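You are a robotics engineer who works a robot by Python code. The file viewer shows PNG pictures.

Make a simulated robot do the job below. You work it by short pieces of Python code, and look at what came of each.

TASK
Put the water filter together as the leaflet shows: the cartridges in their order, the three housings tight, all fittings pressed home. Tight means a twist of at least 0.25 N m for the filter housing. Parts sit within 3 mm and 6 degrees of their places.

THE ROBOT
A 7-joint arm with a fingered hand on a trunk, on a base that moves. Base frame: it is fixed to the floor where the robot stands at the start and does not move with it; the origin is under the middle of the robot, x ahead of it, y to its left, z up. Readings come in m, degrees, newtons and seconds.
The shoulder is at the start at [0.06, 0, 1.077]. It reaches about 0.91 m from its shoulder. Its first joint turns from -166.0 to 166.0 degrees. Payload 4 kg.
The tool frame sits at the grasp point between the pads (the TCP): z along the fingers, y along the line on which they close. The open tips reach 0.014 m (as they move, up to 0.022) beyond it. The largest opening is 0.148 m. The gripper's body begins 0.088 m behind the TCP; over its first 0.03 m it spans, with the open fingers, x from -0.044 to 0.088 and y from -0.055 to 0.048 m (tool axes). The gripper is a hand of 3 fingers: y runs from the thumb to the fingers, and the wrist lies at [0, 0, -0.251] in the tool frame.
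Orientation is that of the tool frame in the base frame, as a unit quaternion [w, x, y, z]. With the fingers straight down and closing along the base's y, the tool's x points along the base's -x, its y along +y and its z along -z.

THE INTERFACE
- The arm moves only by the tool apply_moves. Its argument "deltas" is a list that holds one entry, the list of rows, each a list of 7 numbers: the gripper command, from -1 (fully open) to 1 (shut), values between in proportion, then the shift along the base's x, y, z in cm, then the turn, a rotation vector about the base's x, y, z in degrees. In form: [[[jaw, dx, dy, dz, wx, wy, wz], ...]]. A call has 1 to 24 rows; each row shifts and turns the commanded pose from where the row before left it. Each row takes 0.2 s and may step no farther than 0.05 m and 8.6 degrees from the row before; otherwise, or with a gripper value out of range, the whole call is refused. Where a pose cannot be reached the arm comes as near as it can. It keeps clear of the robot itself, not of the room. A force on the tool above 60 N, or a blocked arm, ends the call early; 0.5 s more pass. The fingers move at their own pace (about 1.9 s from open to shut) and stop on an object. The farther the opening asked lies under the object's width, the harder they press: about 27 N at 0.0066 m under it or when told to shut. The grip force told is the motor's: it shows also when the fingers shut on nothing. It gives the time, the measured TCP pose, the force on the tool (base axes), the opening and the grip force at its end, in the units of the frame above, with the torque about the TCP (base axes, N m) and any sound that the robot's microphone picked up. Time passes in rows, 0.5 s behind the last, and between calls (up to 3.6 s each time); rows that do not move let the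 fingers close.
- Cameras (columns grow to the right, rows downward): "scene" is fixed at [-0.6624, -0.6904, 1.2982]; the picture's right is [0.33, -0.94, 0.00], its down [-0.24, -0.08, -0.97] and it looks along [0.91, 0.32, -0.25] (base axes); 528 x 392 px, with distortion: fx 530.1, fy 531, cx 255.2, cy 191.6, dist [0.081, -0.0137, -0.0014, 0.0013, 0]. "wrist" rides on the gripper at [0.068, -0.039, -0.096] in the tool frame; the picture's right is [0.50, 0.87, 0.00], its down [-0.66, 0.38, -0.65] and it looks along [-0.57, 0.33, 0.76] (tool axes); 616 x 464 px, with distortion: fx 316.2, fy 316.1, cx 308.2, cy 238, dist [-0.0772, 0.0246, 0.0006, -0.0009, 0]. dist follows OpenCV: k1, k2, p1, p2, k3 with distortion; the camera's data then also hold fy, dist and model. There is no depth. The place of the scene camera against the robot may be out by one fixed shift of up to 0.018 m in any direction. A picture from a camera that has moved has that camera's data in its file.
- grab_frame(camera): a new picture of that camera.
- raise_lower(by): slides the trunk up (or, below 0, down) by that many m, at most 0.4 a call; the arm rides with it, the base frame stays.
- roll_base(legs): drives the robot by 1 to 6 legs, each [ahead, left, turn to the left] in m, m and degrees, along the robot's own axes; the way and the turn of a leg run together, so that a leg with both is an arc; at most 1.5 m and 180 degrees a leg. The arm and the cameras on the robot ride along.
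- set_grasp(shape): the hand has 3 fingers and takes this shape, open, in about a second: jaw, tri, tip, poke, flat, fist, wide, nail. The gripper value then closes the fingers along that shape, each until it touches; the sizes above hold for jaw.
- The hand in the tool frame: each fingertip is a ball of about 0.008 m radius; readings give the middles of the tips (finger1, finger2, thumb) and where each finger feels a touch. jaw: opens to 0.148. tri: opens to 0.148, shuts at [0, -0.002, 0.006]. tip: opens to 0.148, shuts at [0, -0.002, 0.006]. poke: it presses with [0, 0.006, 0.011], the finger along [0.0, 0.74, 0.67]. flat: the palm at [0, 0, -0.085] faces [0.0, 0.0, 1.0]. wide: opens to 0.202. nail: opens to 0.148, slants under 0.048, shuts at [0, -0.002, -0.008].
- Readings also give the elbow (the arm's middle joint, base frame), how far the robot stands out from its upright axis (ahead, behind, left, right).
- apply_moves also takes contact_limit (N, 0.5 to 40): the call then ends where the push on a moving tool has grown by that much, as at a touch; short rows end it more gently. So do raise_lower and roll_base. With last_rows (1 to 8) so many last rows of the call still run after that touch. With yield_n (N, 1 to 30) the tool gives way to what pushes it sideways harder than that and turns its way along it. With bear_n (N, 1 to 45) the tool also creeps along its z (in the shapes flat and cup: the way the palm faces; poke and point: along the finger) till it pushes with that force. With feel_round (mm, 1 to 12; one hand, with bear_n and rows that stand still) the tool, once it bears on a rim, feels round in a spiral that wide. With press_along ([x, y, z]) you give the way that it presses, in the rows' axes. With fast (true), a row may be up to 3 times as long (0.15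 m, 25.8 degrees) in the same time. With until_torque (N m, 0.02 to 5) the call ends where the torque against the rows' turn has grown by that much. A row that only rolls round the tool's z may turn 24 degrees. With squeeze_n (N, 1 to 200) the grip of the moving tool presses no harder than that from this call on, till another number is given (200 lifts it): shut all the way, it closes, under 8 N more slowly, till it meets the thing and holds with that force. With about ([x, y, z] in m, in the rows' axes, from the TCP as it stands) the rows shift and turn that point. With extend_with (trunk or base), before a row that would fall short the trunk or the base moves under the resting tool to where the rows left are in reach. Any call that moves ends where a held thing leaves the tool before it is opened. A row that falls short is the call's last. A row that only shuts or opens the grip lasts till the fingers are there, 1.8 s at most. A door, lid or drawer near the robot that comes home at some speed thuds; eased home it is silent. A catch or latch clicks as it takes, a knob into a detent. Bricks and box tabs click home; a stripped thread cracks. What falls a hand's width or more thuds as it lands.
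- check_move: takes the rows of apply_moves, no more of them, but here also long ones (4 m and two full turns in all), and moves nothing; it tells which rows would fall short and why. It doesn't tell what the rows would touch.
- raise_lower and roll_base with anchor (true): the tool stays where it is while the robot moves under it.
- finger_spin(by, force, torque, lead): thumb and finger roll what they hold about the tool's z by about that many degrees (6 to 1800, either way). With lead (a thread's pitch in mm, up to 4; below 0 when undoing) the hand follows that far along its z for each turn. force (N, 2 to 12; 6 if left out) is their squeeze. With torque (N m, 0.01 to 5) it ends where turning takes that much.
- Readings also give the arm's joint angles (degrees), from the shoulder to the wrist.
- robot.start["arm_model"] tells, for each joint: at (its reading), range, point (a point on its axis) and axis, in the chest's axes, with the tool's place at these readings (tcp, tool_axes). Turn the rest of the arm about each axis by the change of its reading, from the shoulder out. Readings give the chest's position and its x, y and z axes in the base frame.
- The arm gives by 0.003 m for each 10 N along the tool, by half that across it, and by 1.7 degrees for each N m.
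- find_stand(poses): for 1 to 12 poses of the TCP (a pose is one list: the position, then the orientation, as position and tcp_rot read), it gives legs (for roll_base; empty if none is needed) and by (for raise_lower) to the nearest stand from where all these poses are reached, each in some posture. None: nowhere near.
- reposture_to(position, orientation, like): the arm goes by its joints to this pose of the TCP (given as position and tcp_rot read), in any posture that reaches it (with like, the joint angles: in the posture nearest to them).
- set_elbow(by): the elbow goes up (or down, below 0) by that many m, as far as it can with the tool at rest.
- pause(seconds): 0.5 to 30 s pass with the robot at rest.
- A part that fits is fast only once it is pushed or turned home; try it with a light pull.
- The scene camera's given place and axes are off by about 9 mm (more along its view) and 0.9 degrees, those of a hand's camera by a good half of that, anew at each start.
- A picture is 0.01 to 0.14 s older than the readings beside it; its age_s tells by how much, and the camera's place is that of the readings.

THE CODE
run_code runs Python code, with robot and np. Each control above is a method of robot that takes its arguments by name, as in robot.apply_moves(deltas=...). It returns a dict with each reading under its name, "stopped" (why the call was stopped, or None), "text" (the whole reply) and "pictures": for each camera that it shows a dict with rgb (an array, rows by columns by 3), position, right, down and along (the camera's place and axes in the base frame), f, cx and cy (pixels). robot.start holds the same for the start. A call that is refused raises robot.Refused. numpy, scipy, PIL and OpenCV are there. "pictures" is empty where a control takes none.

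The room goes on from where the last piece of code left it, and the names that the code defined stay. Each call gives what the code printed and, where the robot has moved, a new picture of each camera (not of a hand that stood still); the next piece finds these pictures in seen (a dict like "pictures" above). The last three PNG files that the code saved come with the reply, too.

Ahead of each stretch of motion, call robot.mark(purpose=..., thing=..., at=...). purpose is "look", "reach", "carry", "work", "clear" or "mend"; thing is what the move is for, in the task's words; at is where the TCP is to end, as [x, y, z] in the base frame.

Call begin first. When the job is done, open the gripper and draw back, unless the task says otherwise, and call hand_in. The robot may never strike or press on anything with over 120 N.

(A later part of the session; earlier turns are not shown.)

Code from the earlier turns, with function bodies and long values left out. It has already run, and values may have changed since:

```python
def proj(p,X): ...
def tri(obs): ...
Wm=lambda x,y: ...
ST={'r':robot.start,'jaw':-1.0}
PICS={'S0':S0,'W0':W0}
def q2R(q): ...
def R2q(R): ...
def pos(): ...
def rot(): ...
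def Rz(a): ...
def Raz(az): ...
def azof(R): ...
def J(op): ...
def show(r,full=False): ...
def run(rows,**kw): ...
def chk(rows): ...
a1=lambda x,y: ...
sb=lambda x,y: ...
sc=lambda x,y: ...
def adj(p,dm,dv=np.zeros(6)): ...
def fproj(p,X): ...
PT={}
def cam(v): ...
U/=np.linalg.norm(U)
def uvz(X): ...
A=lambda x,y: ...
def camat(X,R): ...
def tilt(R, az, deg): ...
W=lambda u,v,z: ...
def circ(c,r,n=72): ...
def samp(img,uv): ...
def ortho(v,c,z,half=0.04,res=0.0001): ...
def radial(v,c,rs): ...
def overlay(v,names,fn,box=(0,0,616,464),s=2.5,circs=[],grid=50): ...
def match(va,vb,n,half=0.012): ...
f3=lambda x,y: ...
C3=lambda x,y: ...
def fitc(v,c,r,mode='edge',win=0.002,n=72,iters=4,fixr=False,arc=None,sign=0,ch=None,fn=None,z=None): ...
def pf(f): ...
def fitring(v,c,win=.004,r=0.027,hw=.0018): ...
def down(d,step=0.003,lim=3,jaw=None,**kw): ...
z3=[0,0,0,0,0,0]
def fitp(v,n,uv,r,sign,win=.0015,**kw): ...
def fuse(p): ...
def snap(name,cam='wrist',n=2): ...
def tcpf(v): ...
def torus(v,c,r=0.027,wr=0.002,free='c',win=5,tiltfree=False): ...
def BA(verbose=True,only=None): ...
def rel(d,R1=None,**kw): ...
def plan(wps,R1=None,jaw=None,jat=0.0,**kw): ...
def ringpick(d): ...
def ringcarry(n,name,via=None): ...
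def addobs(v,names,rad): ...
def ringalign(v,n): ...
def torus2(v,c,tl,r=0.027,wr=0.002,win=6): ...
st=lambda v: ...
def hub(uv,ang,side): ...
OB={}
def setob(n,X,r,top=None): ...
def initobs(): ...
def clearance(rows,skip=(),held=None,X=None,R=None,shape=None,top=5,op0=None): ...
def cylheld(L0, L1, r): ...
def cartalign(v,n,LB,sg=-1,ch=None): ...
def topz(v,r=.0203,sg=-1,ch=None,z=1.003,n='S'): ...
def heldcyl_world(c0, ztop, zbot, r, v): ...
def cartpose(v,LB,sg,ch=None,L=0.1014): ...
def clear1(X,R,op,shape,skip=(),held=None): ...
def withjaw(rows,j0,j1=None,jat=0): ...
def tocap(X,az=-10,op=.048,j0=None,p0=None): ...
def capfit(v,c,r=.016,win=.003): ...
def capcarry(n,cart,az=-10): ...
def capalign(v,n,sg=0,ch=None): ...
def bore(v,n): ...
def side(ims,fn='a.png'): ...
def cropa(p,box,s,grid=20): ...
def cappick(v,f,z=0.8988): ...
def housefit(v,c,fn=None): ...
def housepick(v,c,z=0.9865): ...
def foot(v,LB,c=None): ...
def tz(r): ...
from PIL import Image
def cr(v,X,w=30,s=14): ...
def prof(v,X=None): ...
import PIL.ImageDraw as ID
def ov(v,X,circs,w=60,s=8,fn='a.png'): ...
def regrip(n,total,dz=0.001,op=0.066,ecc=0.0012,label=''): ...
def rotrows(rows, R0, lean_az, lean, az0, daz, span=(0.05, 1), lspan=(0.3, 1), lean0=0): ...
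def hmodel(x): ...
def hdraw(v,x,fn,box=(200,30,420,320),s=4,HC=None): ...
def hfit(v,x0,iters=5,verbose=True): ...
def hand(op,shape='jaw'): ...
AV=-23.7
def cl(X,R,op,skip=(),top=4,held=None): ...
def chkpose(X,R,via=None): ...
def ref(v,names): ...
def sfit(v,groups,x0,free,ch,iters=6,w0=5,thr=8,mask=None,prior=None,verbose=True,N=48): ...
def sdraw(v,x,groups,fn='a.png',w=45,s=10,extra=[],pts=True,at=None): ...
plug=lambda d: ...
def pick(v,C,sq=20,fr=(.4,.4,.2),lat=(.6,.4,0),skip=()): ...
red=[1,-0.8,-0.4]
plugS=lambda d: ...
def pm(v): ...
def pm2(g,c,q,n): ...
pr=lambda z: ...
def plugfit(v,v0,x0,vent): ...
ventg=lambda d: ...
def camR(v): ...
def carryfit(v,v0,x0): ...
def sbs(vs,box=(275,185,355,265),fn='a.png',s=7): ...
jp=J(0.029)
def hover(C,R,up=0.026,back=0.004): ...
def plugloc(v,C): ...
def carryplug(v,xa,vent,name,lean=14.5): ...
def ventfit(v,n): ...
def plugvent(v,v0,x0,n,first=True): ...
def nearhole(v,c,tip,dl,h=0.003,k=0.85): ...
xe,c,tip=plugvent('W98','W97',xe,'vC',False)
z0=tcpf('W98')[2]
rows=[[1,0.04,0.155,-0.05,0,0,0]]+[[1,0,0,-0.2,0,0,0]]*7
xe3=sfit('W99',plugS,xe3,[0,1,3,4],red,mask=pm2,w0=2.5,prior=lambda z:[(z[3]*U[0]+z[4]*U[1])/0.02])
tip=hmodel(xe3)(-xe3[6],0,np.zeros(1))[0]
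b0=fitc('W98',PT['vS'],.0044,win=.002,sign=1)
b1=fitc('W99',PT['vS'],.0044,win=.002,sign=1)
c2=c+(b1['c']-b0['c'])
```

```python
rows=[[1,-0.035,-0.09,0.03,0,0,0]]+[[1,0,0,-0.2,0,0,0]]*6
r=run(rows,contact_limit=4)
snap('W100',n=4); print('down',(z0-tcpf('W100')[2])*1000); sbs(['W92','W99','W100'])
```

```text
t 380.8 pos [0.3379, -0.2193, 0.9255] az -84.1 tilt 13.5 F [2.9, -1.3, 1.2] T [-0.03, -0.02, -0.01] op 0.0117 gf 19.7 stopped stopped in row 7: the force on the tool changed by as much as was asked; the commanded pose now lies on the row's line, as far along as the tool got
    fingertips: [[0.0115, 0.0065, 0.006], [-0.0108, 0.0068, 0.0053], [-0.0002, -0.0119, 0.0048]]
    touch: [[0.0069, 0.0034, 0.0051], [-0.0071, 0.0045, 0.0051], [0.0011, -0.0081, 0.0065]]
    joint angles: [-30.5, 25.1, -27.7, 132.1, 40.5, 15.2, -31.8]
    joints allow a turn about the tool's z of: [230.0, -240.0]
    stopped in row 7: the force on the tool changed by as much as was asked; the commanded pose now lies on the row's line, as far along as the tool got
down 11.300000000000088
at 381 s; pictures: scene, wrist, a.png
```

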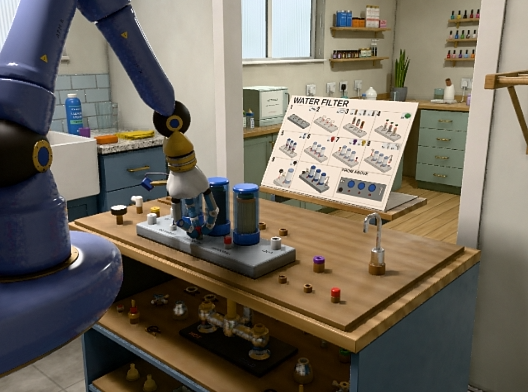

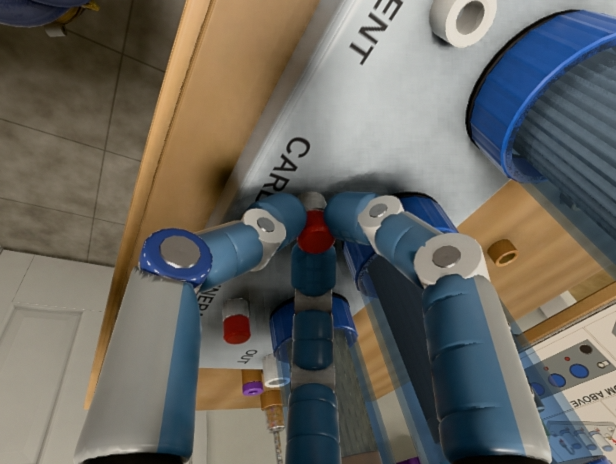

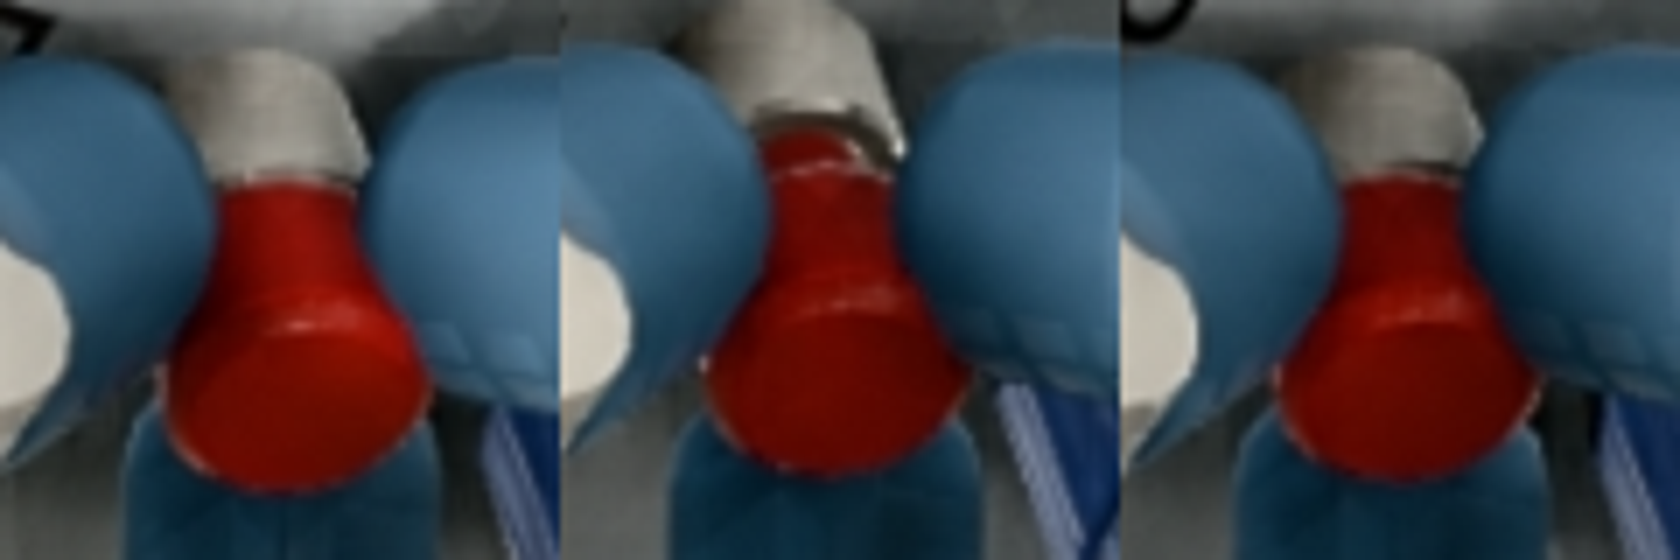

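```python
r=run([[1,0.04,-0.03,0,0,0,0]]+[[1,0,0,0,0,0,0]]*5,bear_n=14,press_along=[0,0,-1])
if 'snap' in r['text']:
    r=run([[1,0,0,0.4,0,0,0],[1,0,0,0.22,0,0,0],[1,0,0,0.13,0,0,0],[1]+z3,[1]+z3])
snap('W101',n=4); print('down',(z0-tcpf('W101')[2])*1000); sbs(['W94','W100','W101'])
```

```text
t 382.2 pos [0.3401, -0.22, 0.9235] az -84.1 tilt 13.2 F [1.0, -2.5, 11.8] T [0.01, 0.0, 0.01] op 0.0127 gf 20.0 stopped None
    mean force: [1.48, -2.36, 11.62]
    fingertips: [[0.0105, 0.0084, 0.0058], [-0.0108, 0.0068, 0.0053], [0.0, -0.0103, 0.0048]]
    touch: [[0.0068, 0.0048, 0.0056], [-0.0065, 0.0053, 0.0035], [0.0005, -0.0072, 0.005]]
    joint angles: [-29.9, 25.7, -27.1, 131.6, 40.7, 15.4, -32.0]
    joints allow a turn about the tool's z of: [230.0, -240.0]
    heard: snap
t 383.5 pos [0.3396, -0.2202, 0.9241] az -84.2 tilt 13.1 F [1.5, -5.4, -5.9] T [0.04, 0.05, -0.01] op 0.012 gf 20.5 stopped None
    mean force: [1.81, -4.94, -4.01]
    fingertips: [[0.011, 0.0076, 0.0062], [-0.0108, 0.0068, 0.0053], [0.0004, -0.0122, 0.0048]]
    touch: [[0.0072, 0.0046, 0.0054], [-0.0083, 0.0048, 0.0055], [0.0, -0.0066, 0.0062]]
    joint angles: [-30.7, 25.5, -27.9, 131.7, 40.1, 15.7, -31.3]
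    joints allow a turn about the tool's z of: [230.0, -240.0]
down 13.200170154816004
at 384 s; pictures: scene, wrist, a.png
```

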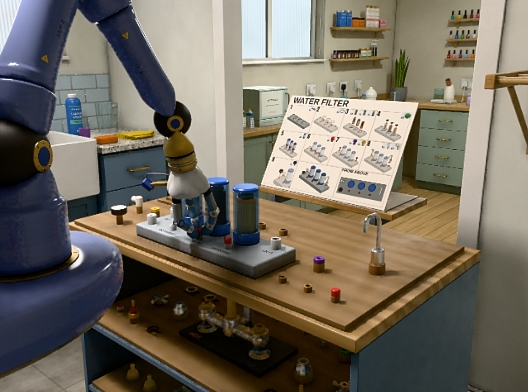

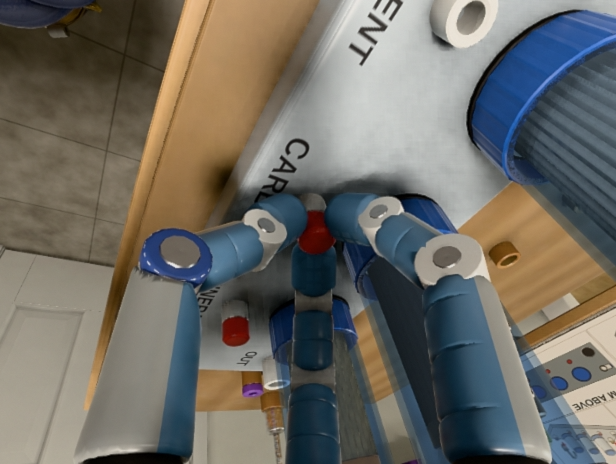

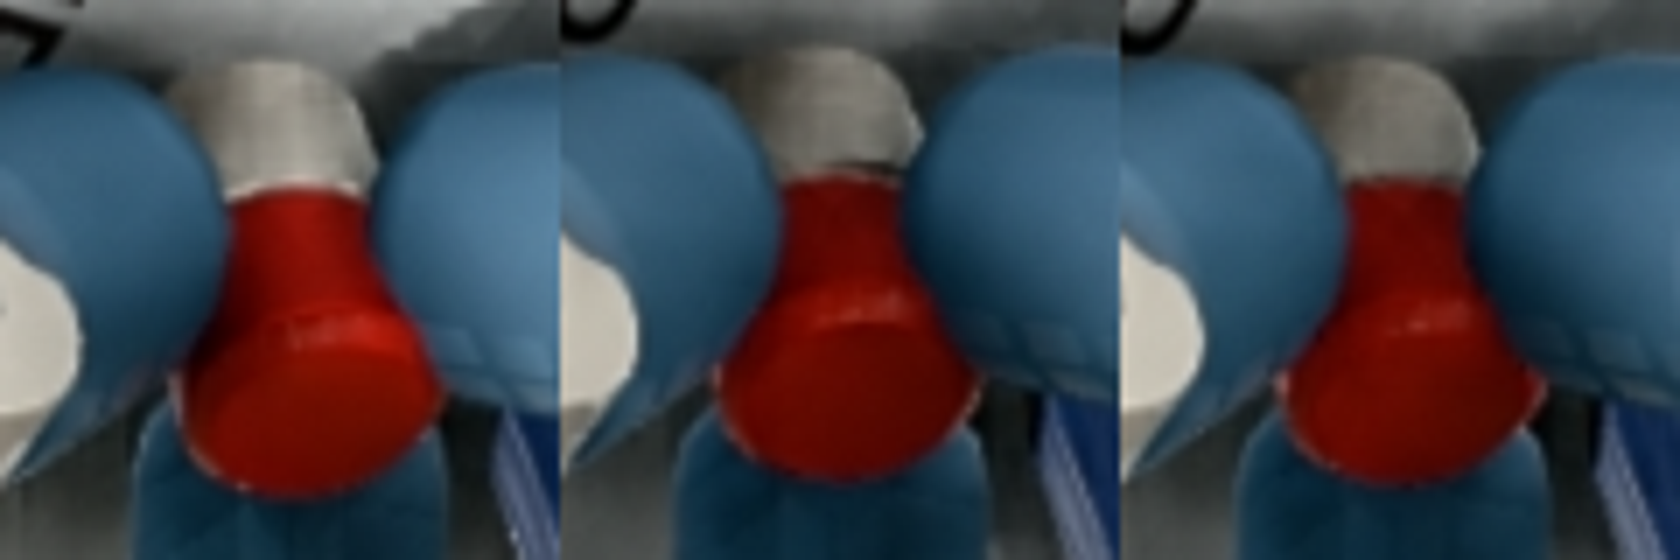

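```python
setob('vC',PT['vC'],0.008,0.925)
LEAN=16; RP=tilt(Raz(AV-60+0.8),AV,LEAN)
X0=pos(); C=[0.1934+.0007,-0.5486-.0022,0.8898]; Hv=hover(C,RP); q0=uvz(X0); q=uvz(Hv)
rows=plan([W(q0[0]-0.003,q0[1]-0.012,0.958),W(q0[0]-0.05,0.374,0.960),W(-0.24,0.374,0.958),W(q[0]+0.04,q[1]-0.003,q[2]+0.014),Hv],R1=RP,v=0.04,rad=0.025,rotspan=(0.05,0.6))
rows=[[jp]+z3]+withjaw(rows,jp); print(len(rows),chk(rows)); m=clearance(rows[1:],op0=.029,top=7)
robot.mark(purpose='clear',thing='second red plug',at=(X0+[0,0,0.03]).tolist()); r=run(rows[:1])
robot.mark(purpose='reach',thing='third red plug',at=Hv.tolist()); r=run(rows[1:])
snap('W102',n=4); xp=plugloc('W102',C); print(tcpf('W102'),Hv)
```

```text
13 every row is in reach
clearance mm: vC 3 (f1tip, row 1), plate 5 (thtip, row 1), black 6 (palm, row 1), r3 12 (thtip, row 12), colC 20 (f1tip, row 1), orange 21 (f2prox, row 1), white 22 (f1prox, row 1)
t 385.6 pos [0.3398, -0.2203, 0.9236] az -84.1 tilt 13.3 F [-0.4, -0.4, 0.7] T [-0.02, 0.0, -0.02] op 0.0303 gf 0.1 stopped None
    mean force: [0.02, -0.51, 0.73]
    fingertips: [[0.0191, 0.0108, 0.0066], [-0.0189, 0.0106, 0.0059], [-0.0002, -0.0222, 0.0052]]
    joint angles: [-30.1, 25.6, -27.4, 131.6, 40.4, 15.6, -31.7]
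    joints allow a turn about the tool's z of: [230.0, -240.0]
t 388.3 pos [0.1894, -0.5461, 0.9238] az -83.9 tilt 16.0 F [0.9, -0.5, 0.8] T [-0.01, 0.0, -0.01] op 0.0302 gf 0.1 stopped None
    fingertips: [[0.0187, 0.0118, 0.0061], [-0.0189, 0.0106, 0.0059], [-0.0002, -0.0222, 0.0052]]
    joint angles: [26.4, 39.1, -25.2, 106.6, 50.3, 36.1, -86.8]
    joints allow a turn about the tool's z of: [270.0, -180.0]
W102 c [ 0.1945 -0.5509  0.8712] lean [0. 0.] dims mm [8.1] n 24 med 0.08 sd [0.06 0.06]
W102 c [ 0.1945 -0.5507  0.883 ] lean [0. 0.] dims mm [ 7.9 12. ] n 66 med 0.25 sd [0.05 0.08]
[ 0.1893 -0.5461  0.9232] [ 0.189  -0.5486  0.9211]
at 388 s; pictures: scene, wrist, a.png
```

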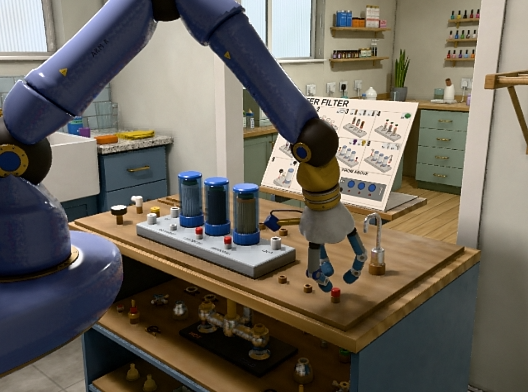

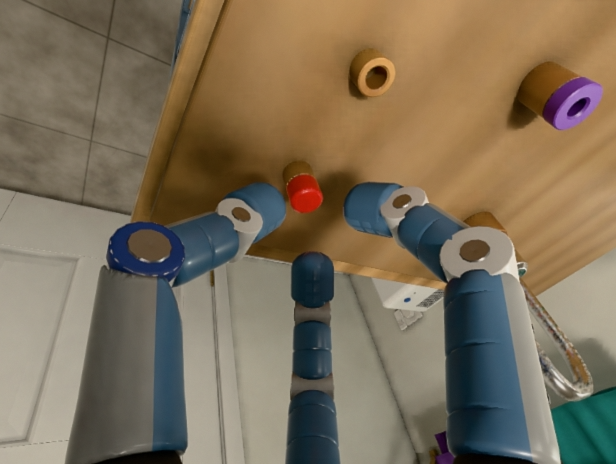

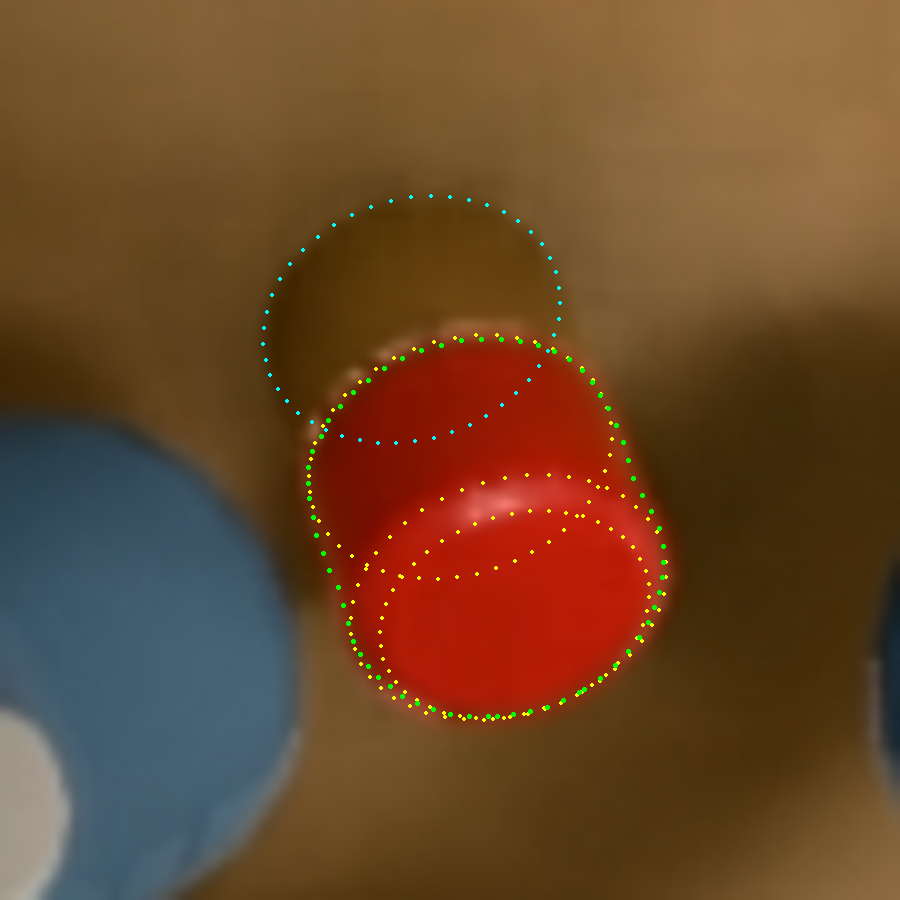

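```python
G,rows=pick('W102',[xp[0]+0.0003,xp[1]+0.0006,0.8897])
robot.mark(purpose='reach',thing='third red plug',at=G.tolist())
r=run(rows+[[ST['jaw']]+z3,[1]+z3],squeeze_n=20)
snap('W103',n=4); print(tcpf('W103'),G)
xa=sfit('W103',plug,[xp[0],xp[1],0.883,0,0,.0079,.012],[0,1],red,mask=pm('W103')); print(xa[:3]-tcpf('W103'))
sbs(['W89','W96','W103'])
OB.pop('r3',None)
rows,Hv=carryplug('W103',xa,'vS','third red plug',lean=13.8)
```

```text
move cm [ 0.41 -0.34 -2.82]
clearance mm: r3 2 (thtip, row 2), table 3 (thtip, row 3), purple 81 (f1mid, row 3), spout 82 (f1mid, row 2), plate 107 (cam, row 3)
t 390.5 pos [0.1934, -0.5506, 0.8964] az -84.0 tilt 16.1 F [-1.9, 0.2, -0.1] T [0.03, 0.01, 0.01] op 0.0103 gf 16.4 stopped None
    mean force: [-0.49, 0.15, -0.09]
    fingertips: [[0.0116, 0.0076, 0.0064], [-0.0087, 0.0052, 0.0058], [-0.0001, -0.0156, 0.0061]]
    touch: [[0.008, 0.0042, 0.0049], [-0.0047, 0.0029, 0.0052], [0.0008, -0.0095, 0.0073]]
    joint angles: [28.3, 42.7, -22.5, 105.3, 52.8, 33.5, -89.0]
    joints allow a turn about the tool's z of: [270.0, -170.0]
[ 0.1934 -0.5505  0.8965] [ 0.1934 -0.5496  0.895 ]
W103 c [ 0.1957 -0.5517  0.883 ] lean [0. 0.] dims mm [ 7.9 12. ] n 36 med 0.16 sd [0.07 0.06]
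[ 0.0023 -0.0012 -0.0135]
17 every row is in reach
clearance mm: vS 7 (held, row 14), white 14 (f2tip, row 14), vC 16 (held, row 11), vM 17 (held, row 9), plate 17 (held, row 14)
at 391 s; pictures: scene, wrist, a.png
```

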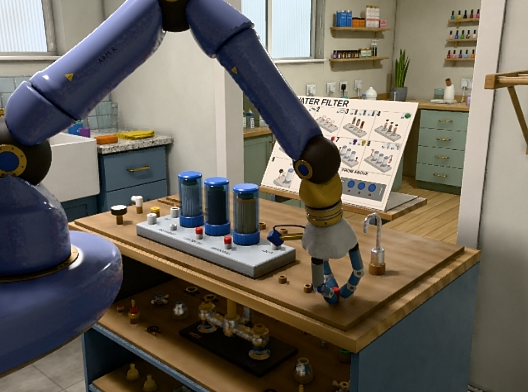

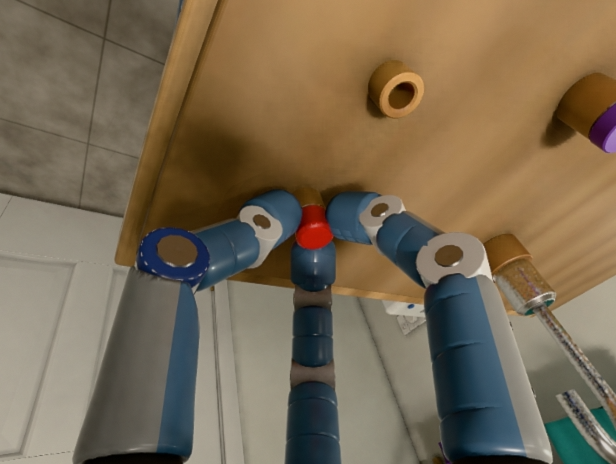

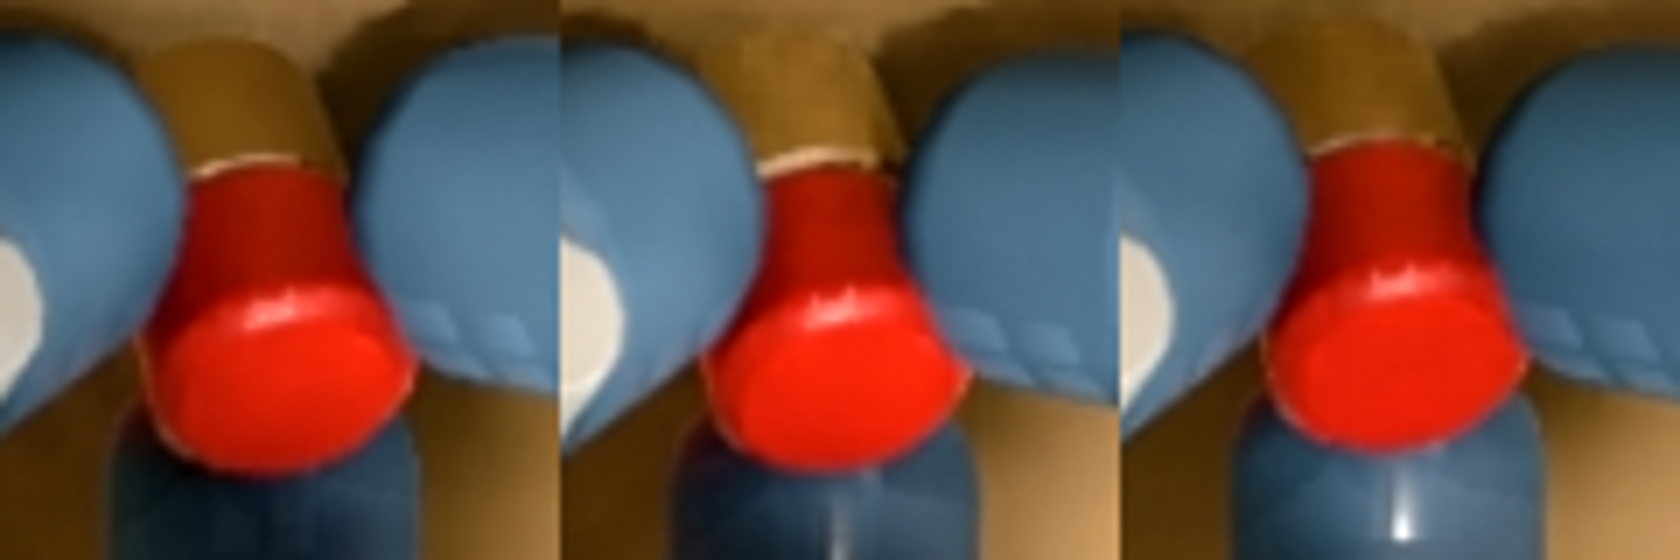

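```python
robot.mark(purpose='carry',thing='third red plug',at=(Hv-[0,0,0.016]).tolist())
r=run(rows)
snap('W104',n=4); print(tcpf('W104'),Hv)
xe,c,tip=plugvent('W104','W103',xa,'vS')
```

```text
t 394.4 pos [0.3751, -0.1368, 0.9403] az -84.2 tilt 13.7 F [0.6, 0.8, -0.7] T [0.02, -0.05, -0.03] op 0.0103 gf 14.2 stopped None
    fingertips: [[0.0116, 0.0061, 0.0058], [-0.009, 0.0053, 0.0046], [-0.0001, -0.0156, 0.0061]]
    touch: [[0.0084, 0.003, 0.0057], [-0.0039, 0.0026, 0.0048], [0.0012, -0.0108, 0.0074]]
    joint angles: [-52.7, 27.1, -36.8, 127.7, 32.4, 20.0, -8.9]
    joints allow a turn about the tool's z of: [210.0, -250.0]
[ 0.3755 -0.1372  0.9402] [ 0.3767 -0.1377  0.9422]
W104 c [ 0.3778 -0.1384  0.9266] lean [-3.4  2.5] dims mm [7.9 8.9 4. ] n 54 med 0.17 sd [0.07 0.05 0.62 0.49]
vent c [ 0.3799 -0.1382  0.9126] r 4.40 n 23 rms 0.12 uv [309.2 197.7] [1.2 0.4 0. ]
lean along V -4.1 vent-tip mm [ 1.59  0.6  -5.09]
at 394 s; pictures: scene, wrist, a.png
```

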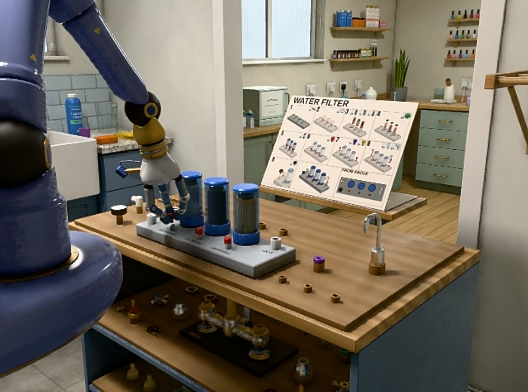

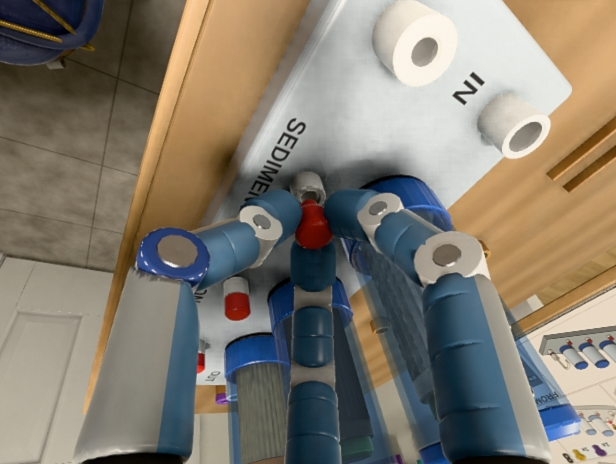

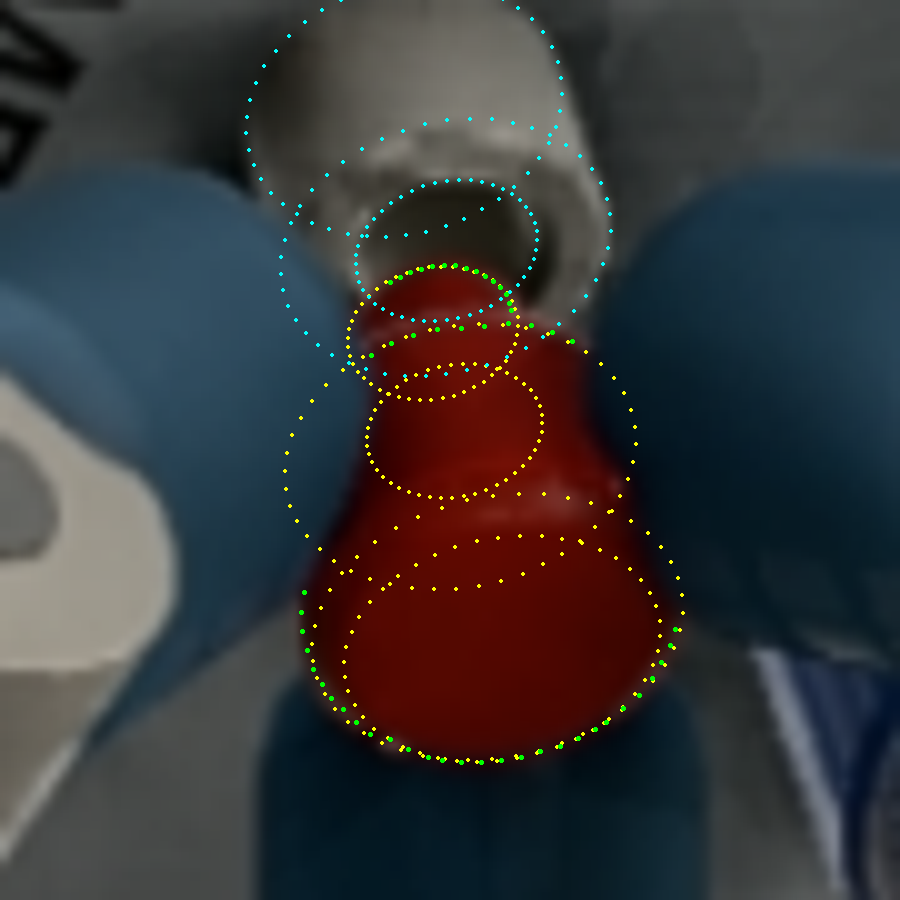

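```python
robot.mark(purpose='work',thing='third red plug',at=(pos()+[0.0015,0,-.014]).tolist())
r=run([[1,0.09,0.0,-0.25,0,0,0]])
snap('W105',n=4); xe,c,tip=plugvent('W105','W104',xe,'vS',False)
```

```text
t 395.1 pos [0.3765, -0.1377, 0.9384] az -84.2 tilt 13.8 F [-0.4, 0.2, -0.2] T [0.0, -0.02, -0.03] op 0.0099 gf 13.6 stopped None
    fingertips: [[0.0116, 0.0061, 0.0058], [-0.009, 0.0053, 0.0046], [0.0004, -0.0136, 0.006]]
    touch: [[0.0085, 0.0035, 0.0061], [-0.0036, 0.0021, 0.0051], [0.0009, -0.0097, 0.0065]]
    joint angles: [-52.1, 27.4, -36.1, 127.6, 32.9, 19.6, -9.3]
    joints allow a turn about the tool's z of: [210.0, -250.0]
W105 c [ 0.3787 -0.1384  0.925 ] lean [-3.9  2.5] dims mm [7.9 8.9 4. ] n 54 med 0.17 sd [0.08 0.05 0.6  0.45]
vent c [ 0.3798 -0.1392  0.9126] r 4.40 n 26 rms 0.15 uv [307.3 201.5] [ 1.  -0.6  0. ]
lean along V -4.6 vent-tip mm [ 0.41 -0.37 -3.53]
at 395 s; pictures: scene, wrist, a.png
```

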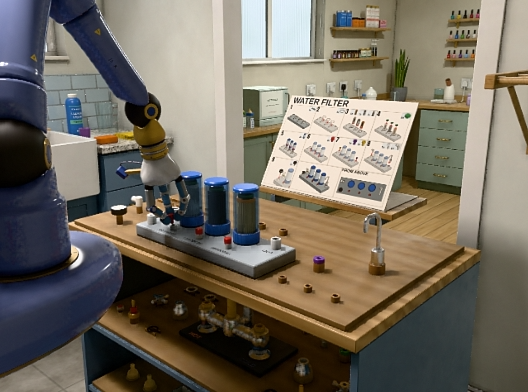

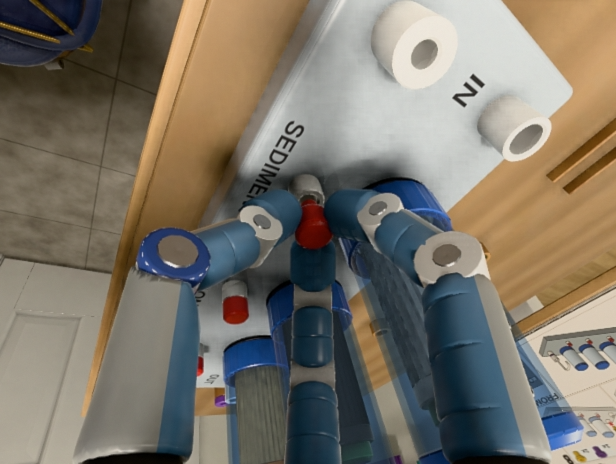

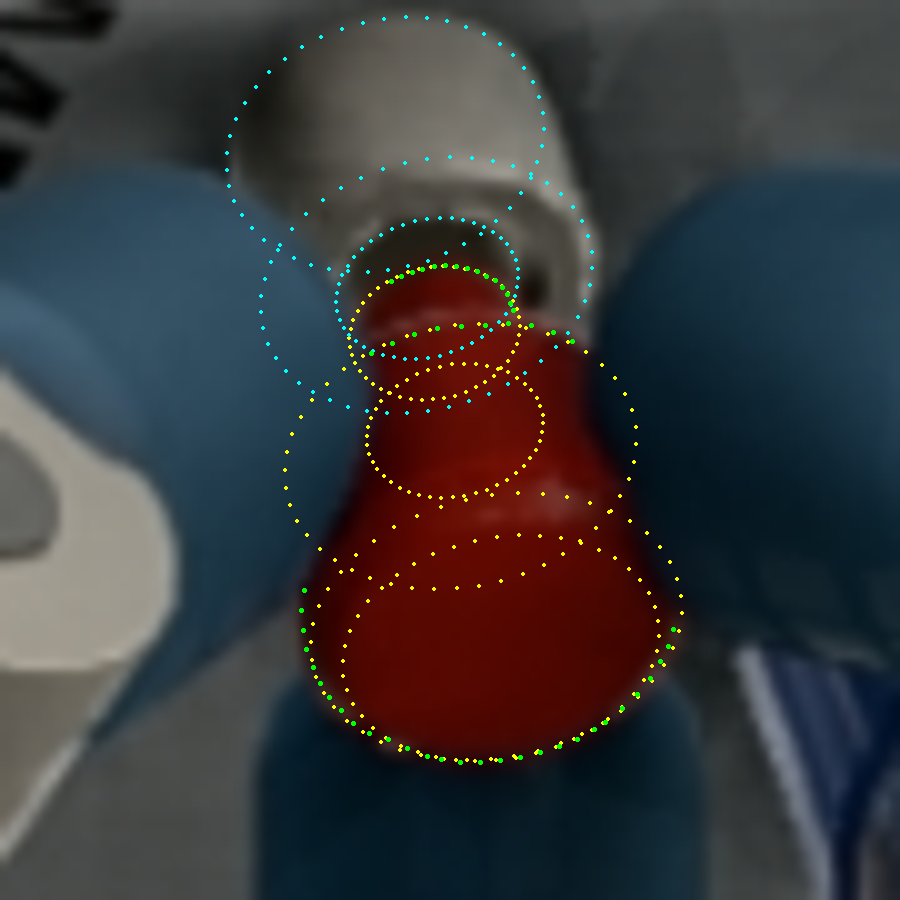

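```python
z0=tcpf('W105')[2]
rows=[[1,0.035,-0.075,-0.1,0,0,0]]+[[1,0,0,-0.2,0,0,0]]*7
r=run(rows,contact_limit=4)
snap('W106',n=4); print('down',(z0-tcpf('W106')[2])*1000); sbs(['W92','W105','W106'])
```

```text
t 397.5 pos [0.3776, -0.1396, 0.9245] az -84.2 tilt 13.8 F [0.5, -1.7, 1.9] T [-0.01, -0.02, -0.01] op 0.0107 gf 19.7 stopped stopped in row 8: the force on the tool changed by as much as was asked; the commanded pose now lies on the row's line, as far along as the tool got
    fingertips: [[0.0109, 0.0072, 0.0057], [-0.0091, 0.0061, 0.0046], [-0.0007, -0.0133, 0.0062]]
    touch: [[0.0087, 0.0041, 0.0047], [-0.0053, 0.0036, 0.0054], [0.0007, -0.0096, 0.0059]]
    joint angles: [-48.9, 28.9, -32.8, 127.6, 34.9, 17.4, -11.3]
    joints allow a turn about the tool's z of: [210.0, -250.0]
    stopped in row 8: the force on the tool changed by as much as was asked; the commanded pose now lies on the row's line, as far along as the tool got
down 13.85000000000014
at 397 s; pictures: scene, wrist, a.png
```

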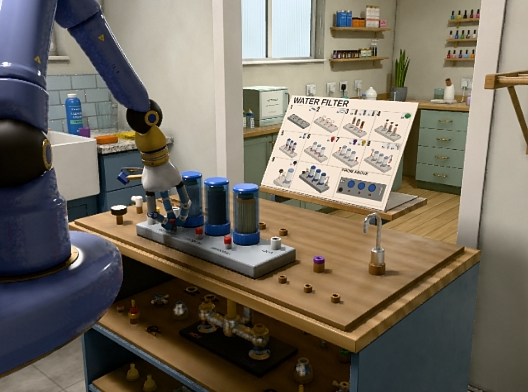

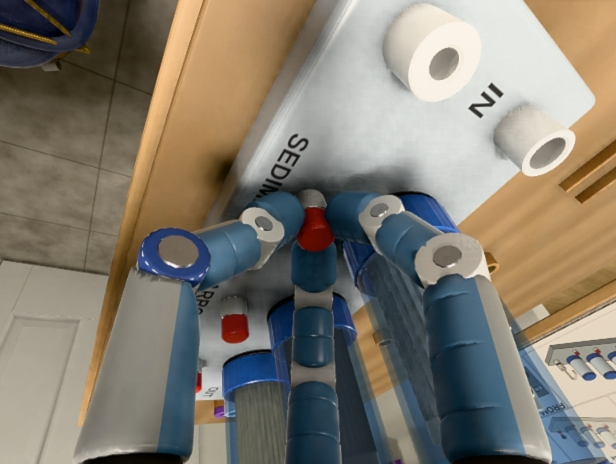

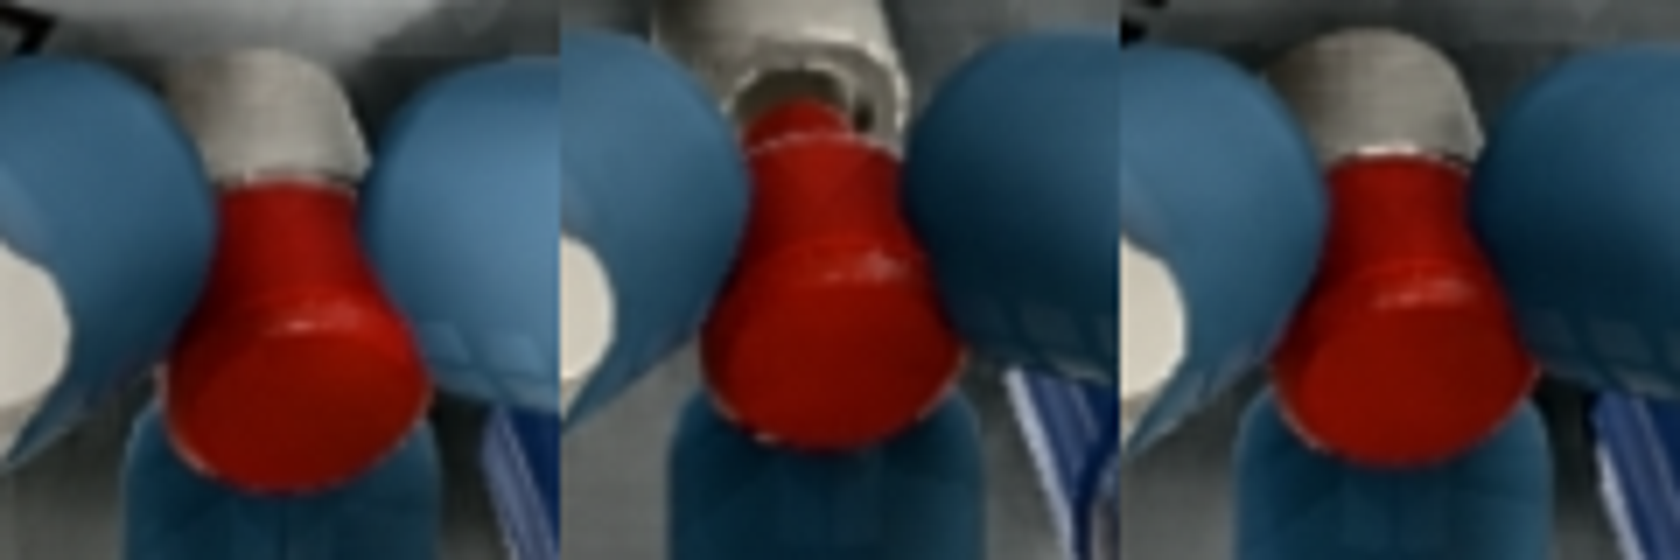

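```python
r=run([[1,0.02,-0.03,0,0,0,0]]+[[1,0,0,0,0,0,0]]*5,bear_n=14,press_along=[0,0,-1])
if 'snap' in r['text']:
    r=run([[1,0,0,0.4,0,0,0],[1,0,0,0.22,0,0,0],[1,0,0,0.13,0,0,0],[1]+z3,[1]+z3])
snap('W107',n=4); print('down',(z0-tcpf('W107')[2])*1000); sbs(['W101','W106','W107'])
```

```text
t 399.2 pos [0.377, -0.1396, 0.9229] az -84.3 tilt 13.9 F [1.2, -2.0, 14.7] T [0.06, -0.01, 0.02] op 0.011 gf 19.9 stopped None
    mean force: [2.0, -1.46, 12.55]
    fingertips: [[0.0112, 0.0079, 0.006], [-0.0091, 0.0061, 0.0046], [0.0, -0.0124, 0.0049]]
    touch: [[0.0079, 0.005, 0.0054], [-0.0048, 0.0045, 0.0057], [0.0012, -0.0082, 0.0061]]
    joint angles: [-48.1, 29.2, -31.9, 127.6, 35.3, 16.8, -11.8]
    joints allow a turn about the tool's z of: [220.0, -250.0]
    heard: snap
t 400.7 pos [0.378, -0.1403, 0.9248] az -84.2 tilt 13.7 F [1.7, -3.5, -3.9] T [-0.04, 0.04, -0.05] op 0.0107 gf 19.7 stopped None
    mean force: [2.13, -2.91, -3.75]
    fingertips: [[0.0112, 0.0079, 0.006], [-0.0085, 0.006, 0.0066], [0.0001, -0.0133, 0.0051]]
    touch: [[0.0084, 0.0044, 0.0052], [-0.005, 0.0037, 0.005], [0.0014, -0.008, 0.0059]]
    joint angles: [-48.9, 29.0, -32.7, 127.5, 34.7, 17.5, -11.1]
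    joints allow a turn about the tool's z of: [210.0, -250.0]
down 13.191461291820804
at 401 s; pictures: scene, wrist, a.png
```

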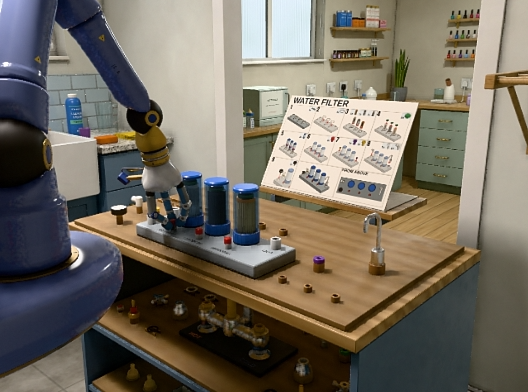

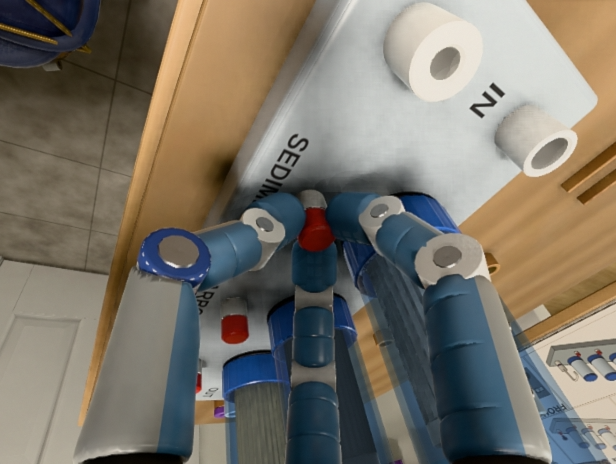

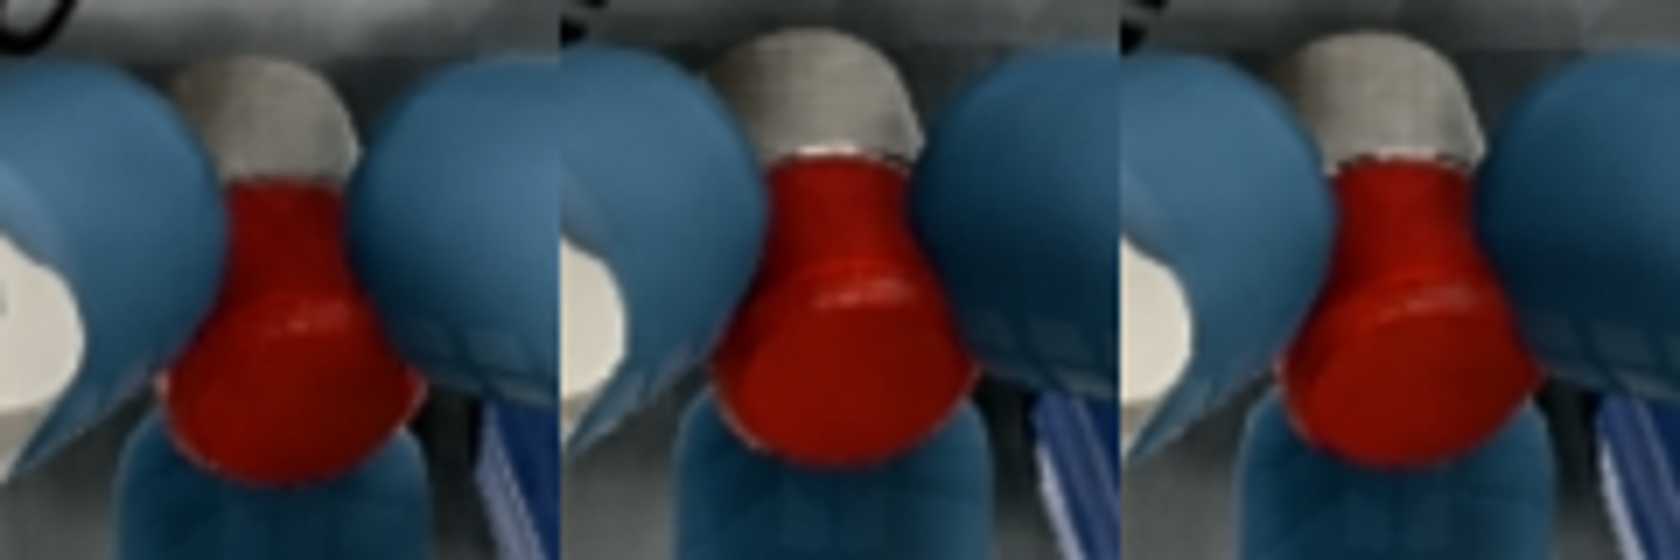

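```python
setob('vS',PT['vS'],0.008,0.925)
snap('S73','scene',8)
Xe=np.array([0.563,0.062,0.905]); cand=[]
for v in PICS:
    if not v.startswith('W'): continue
    try: p=cam(v)
    except Exception: continue
    dd=Xe-p['position']; z=dd@p['along']
    if z<0.05: continue
    uv=fproj(p,Xe)
    if 20<uv[0]<596 and 20<uv[1]<444 and z/np.linalg.norm(dd)>0.6: cand.append((np.linalg.norm(dd),v,np.round(uv),round(np.degrees(np.arctan2(dd[1],dd[0])))))
cand.sort(key=lambda c:c[0]); print(cand[:24])
ims=[cr(v,Xe,35,5) for _,v,_,_ in cand[:11]]+[cr('S73',Xe,25,7)]
im=Image.new('RGB',(1400,1050))
for i,a in enumerate(ims):
    ID.Draw(a).text((4,4),cand[i][1] if i<11 else 'S73',fill='red'); im.paste(a,(350*(i%4),350*(i//4)))
im.save('a.png')
```

```text
[(np.float64(0.35401136949084483), 'W62', array([575., 274.]), 100), (np.float64(0.3744181262630161), 'W61', array([554., 247.]), 100), (np.float64(0.3801012957174149), 'W86', array([108., 278.]), 72), (np.float64(0.39302049350101653), 'W85', array([160., 302.]), 69), (np.float64(0.3947918095614546), 'W83', array([161., 301.]), 69), (np.float64(0.3956288086042671), 'W81', array([157., 295.]), 70), (np.float64(0.3984706127138697), 'W80', array([159., 296.]), 70), (np.float64(0.39918409329645704), 'W79', array([173., 307.]), 71), (np.float64(0.4028904802693758), 'W84', array([228., 327.]), 65), (np.float64(0.4035459860221367), 'W78', array([173., 296.]), 72), (np.float64(0.4040615967561115), 'W82', array([230., 321.]), 65), (np.float64(0.4651198187834491), 'W77', array([178., 237.]), 72), (np.float64(0.4858276734832588), 'W68', array([305., 368.]), 62), (np.float64(0.4864834731747734), 'W67', array([336., 366.]), 60), (np.float64(0.4886317862469334), 'W65', array([290., 363.]), 63), (np.float64(0.4938799336617695), 'W64', array([289.,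 356.]), 62), (np.float64(0.5428951195712608), 'W63', array([294., 305.]), 63), (np.float64(0.5702341482114878), 'W74', array([245., 382.]), 65), (np.float64(0.5760741910593788), 'W73', array([247., 377.]), 65), (np.float64(0.6210285911368654), 'W72', array([243., 323.]), 65), (np.float64(0.7003541226468163), 'W2', array([443., 356.]), 47), (np.float64(0.702269854527443), 'W1', array([443., 356.]), 47), (np.float64(0.7955119928691929), 'W0', array([330., 371.]), 34)]
at 401 s; pictures: a.png
```

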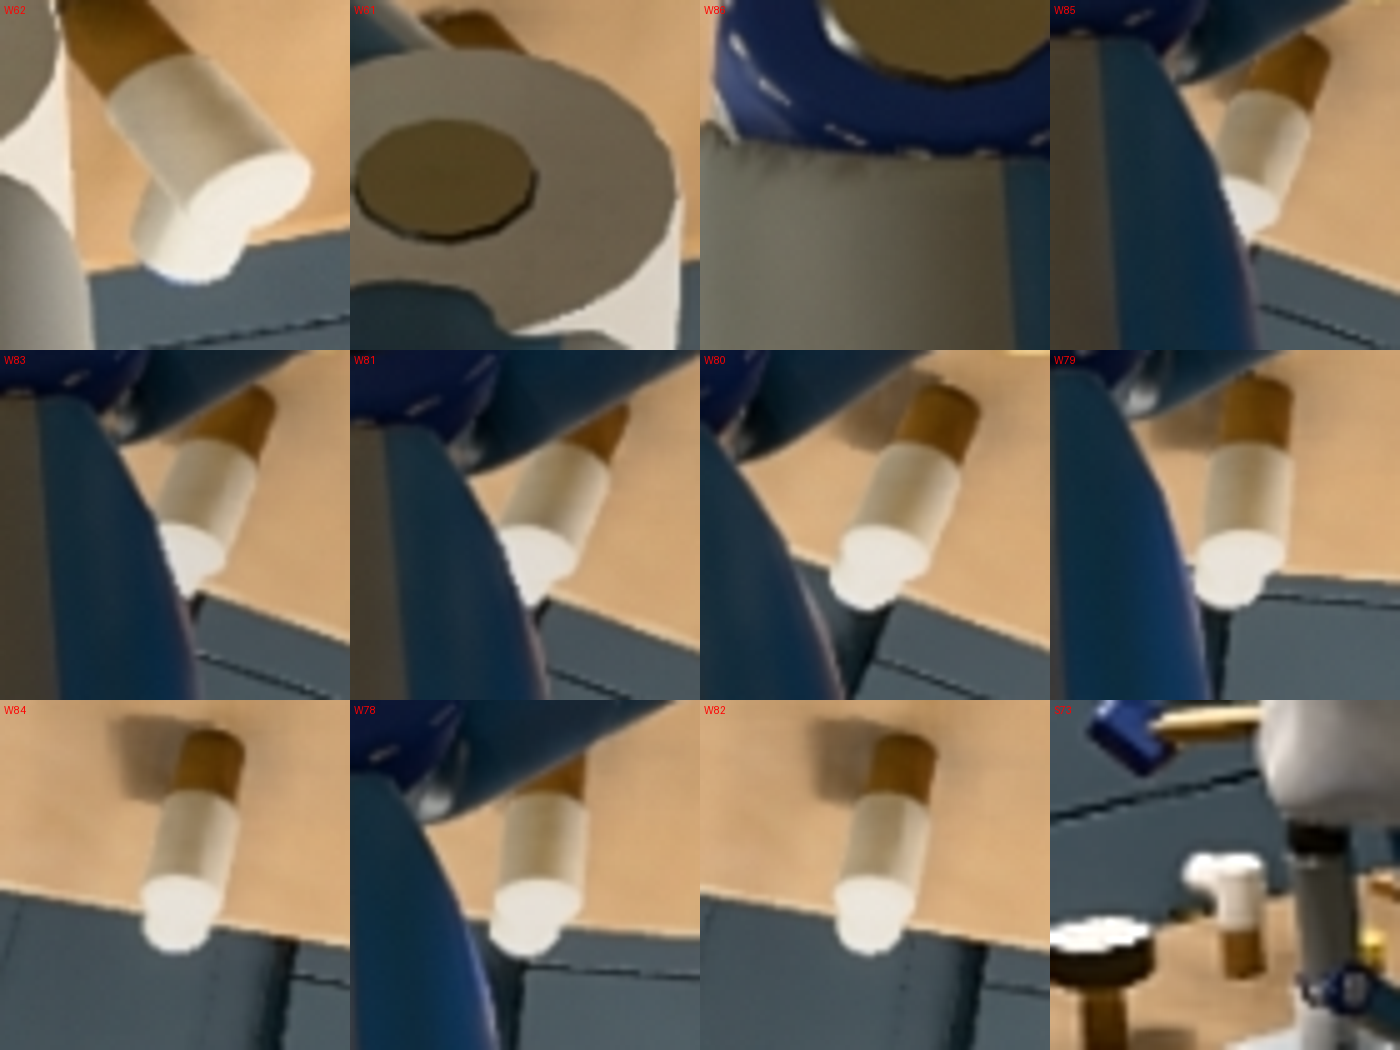

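```python
setob('elbow',[0.563,0.062],0.011,0.919); setob('elbowarm',np.array([0.563,0.062])+U[:2]*0.02,0.012,0.919)
AI=np.degrees(np.arctan2(*(PT['spS']-PT['IN'])[1::-1])); print(AI)
for lean in (3,5,7):
    RI=tilt(Raz(AI+60),AI,lean)
    for z,op in ((0.926,.02),(0.926,.036),(0.945,.018)):
        X=np.array([*PT['IN'][:2],z])-RI@[0,0,.0055]; print(lean,z,op,cl(X,RI,op,('IN',)))
RI=tilt(Raz(AI+60),AI,5); jy=J(0.036)
X0=pos(); q0=uvz(X0); C=[0.5298+.001,-0.0086-.0005,0.8955]; Hv=hover(C,RI,back=0); q=uvz(Hv)
print(cl(np.array(C)-RI@[0,0,.0055],RI,.036,('yellow',)))
rows=plan([W(q0[0]+0.003,q0[1]-0.012,0.960),W(q0[0]+0.06,0.385,0.968),W(0.17,0.43,0.96),W(q[0],q[1]-0.008,q[2]+0.016),Hv],R1=RI,v=0.035,rad=0.025,rotspan=(0.3,1))
rows=[[jp]+z3]+withjaw(rows,jp,jy,0.3); print(len(rows),chk(rows)); m=clearance(rows[1:],op0=.029,top=7)
```

```text
-120.96456415984179
3 0.926 0.02 white 4 (palm), plate 14 (f1tip), GP 29 (thtip), colS 37 (thtip)
3 0.926 0.036 white 4 (palm), plate 13 (f1tip), GP 24 (thtip), colS 35 (thtip)
3 0.945 0.018 white 17 (palm), plate 33 (f1tip), GP 40 (thtip), colS 45 (thtip)
5 0.926 0.02 white 8 (palm), plate 13 (f1tip), GP 29 (thtip), colS 37 (thtip)
5 0.926 0.036 white 8 (palm), plate 12 (f1tip), GP 24 (thtip), colS 36 (thtip)
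5 0.945 0.018 white 20 (palm), plate 32 (f1tip), GP 40 (thtip), colS 45 (thtip)
7 0.926 0.02 white 12 (palm), plate 12 (f1tip), GP 29 (thtip), colS 37 (thtip)
7 0.926 0.036 plate 11 (f1tip), white 12 (palm), GP 24 (thtip), colS 36 (thtip)
7 0.945 0.018 white 23 (palm), plate 31 (f1tip), GP 40 (thtip), colS 46 (thtip)
elbow 8 (f1mid), table 13 (f1tip), elbowarm 23 (f1prox), gauge 36 (thmid)
11 every row is in reach
clearance mm: vS 4 (f1tip, row 1), white 4 (palm, row 1), plate 5 (thtip, row 1), yellow 16 (f1tip, row 10), colS 17 (f1tip, row 1), black 19 (f2prox, row 1), elbow 23 (f1mid, row 10)
at 401 s; pictures: scene, wrist
```

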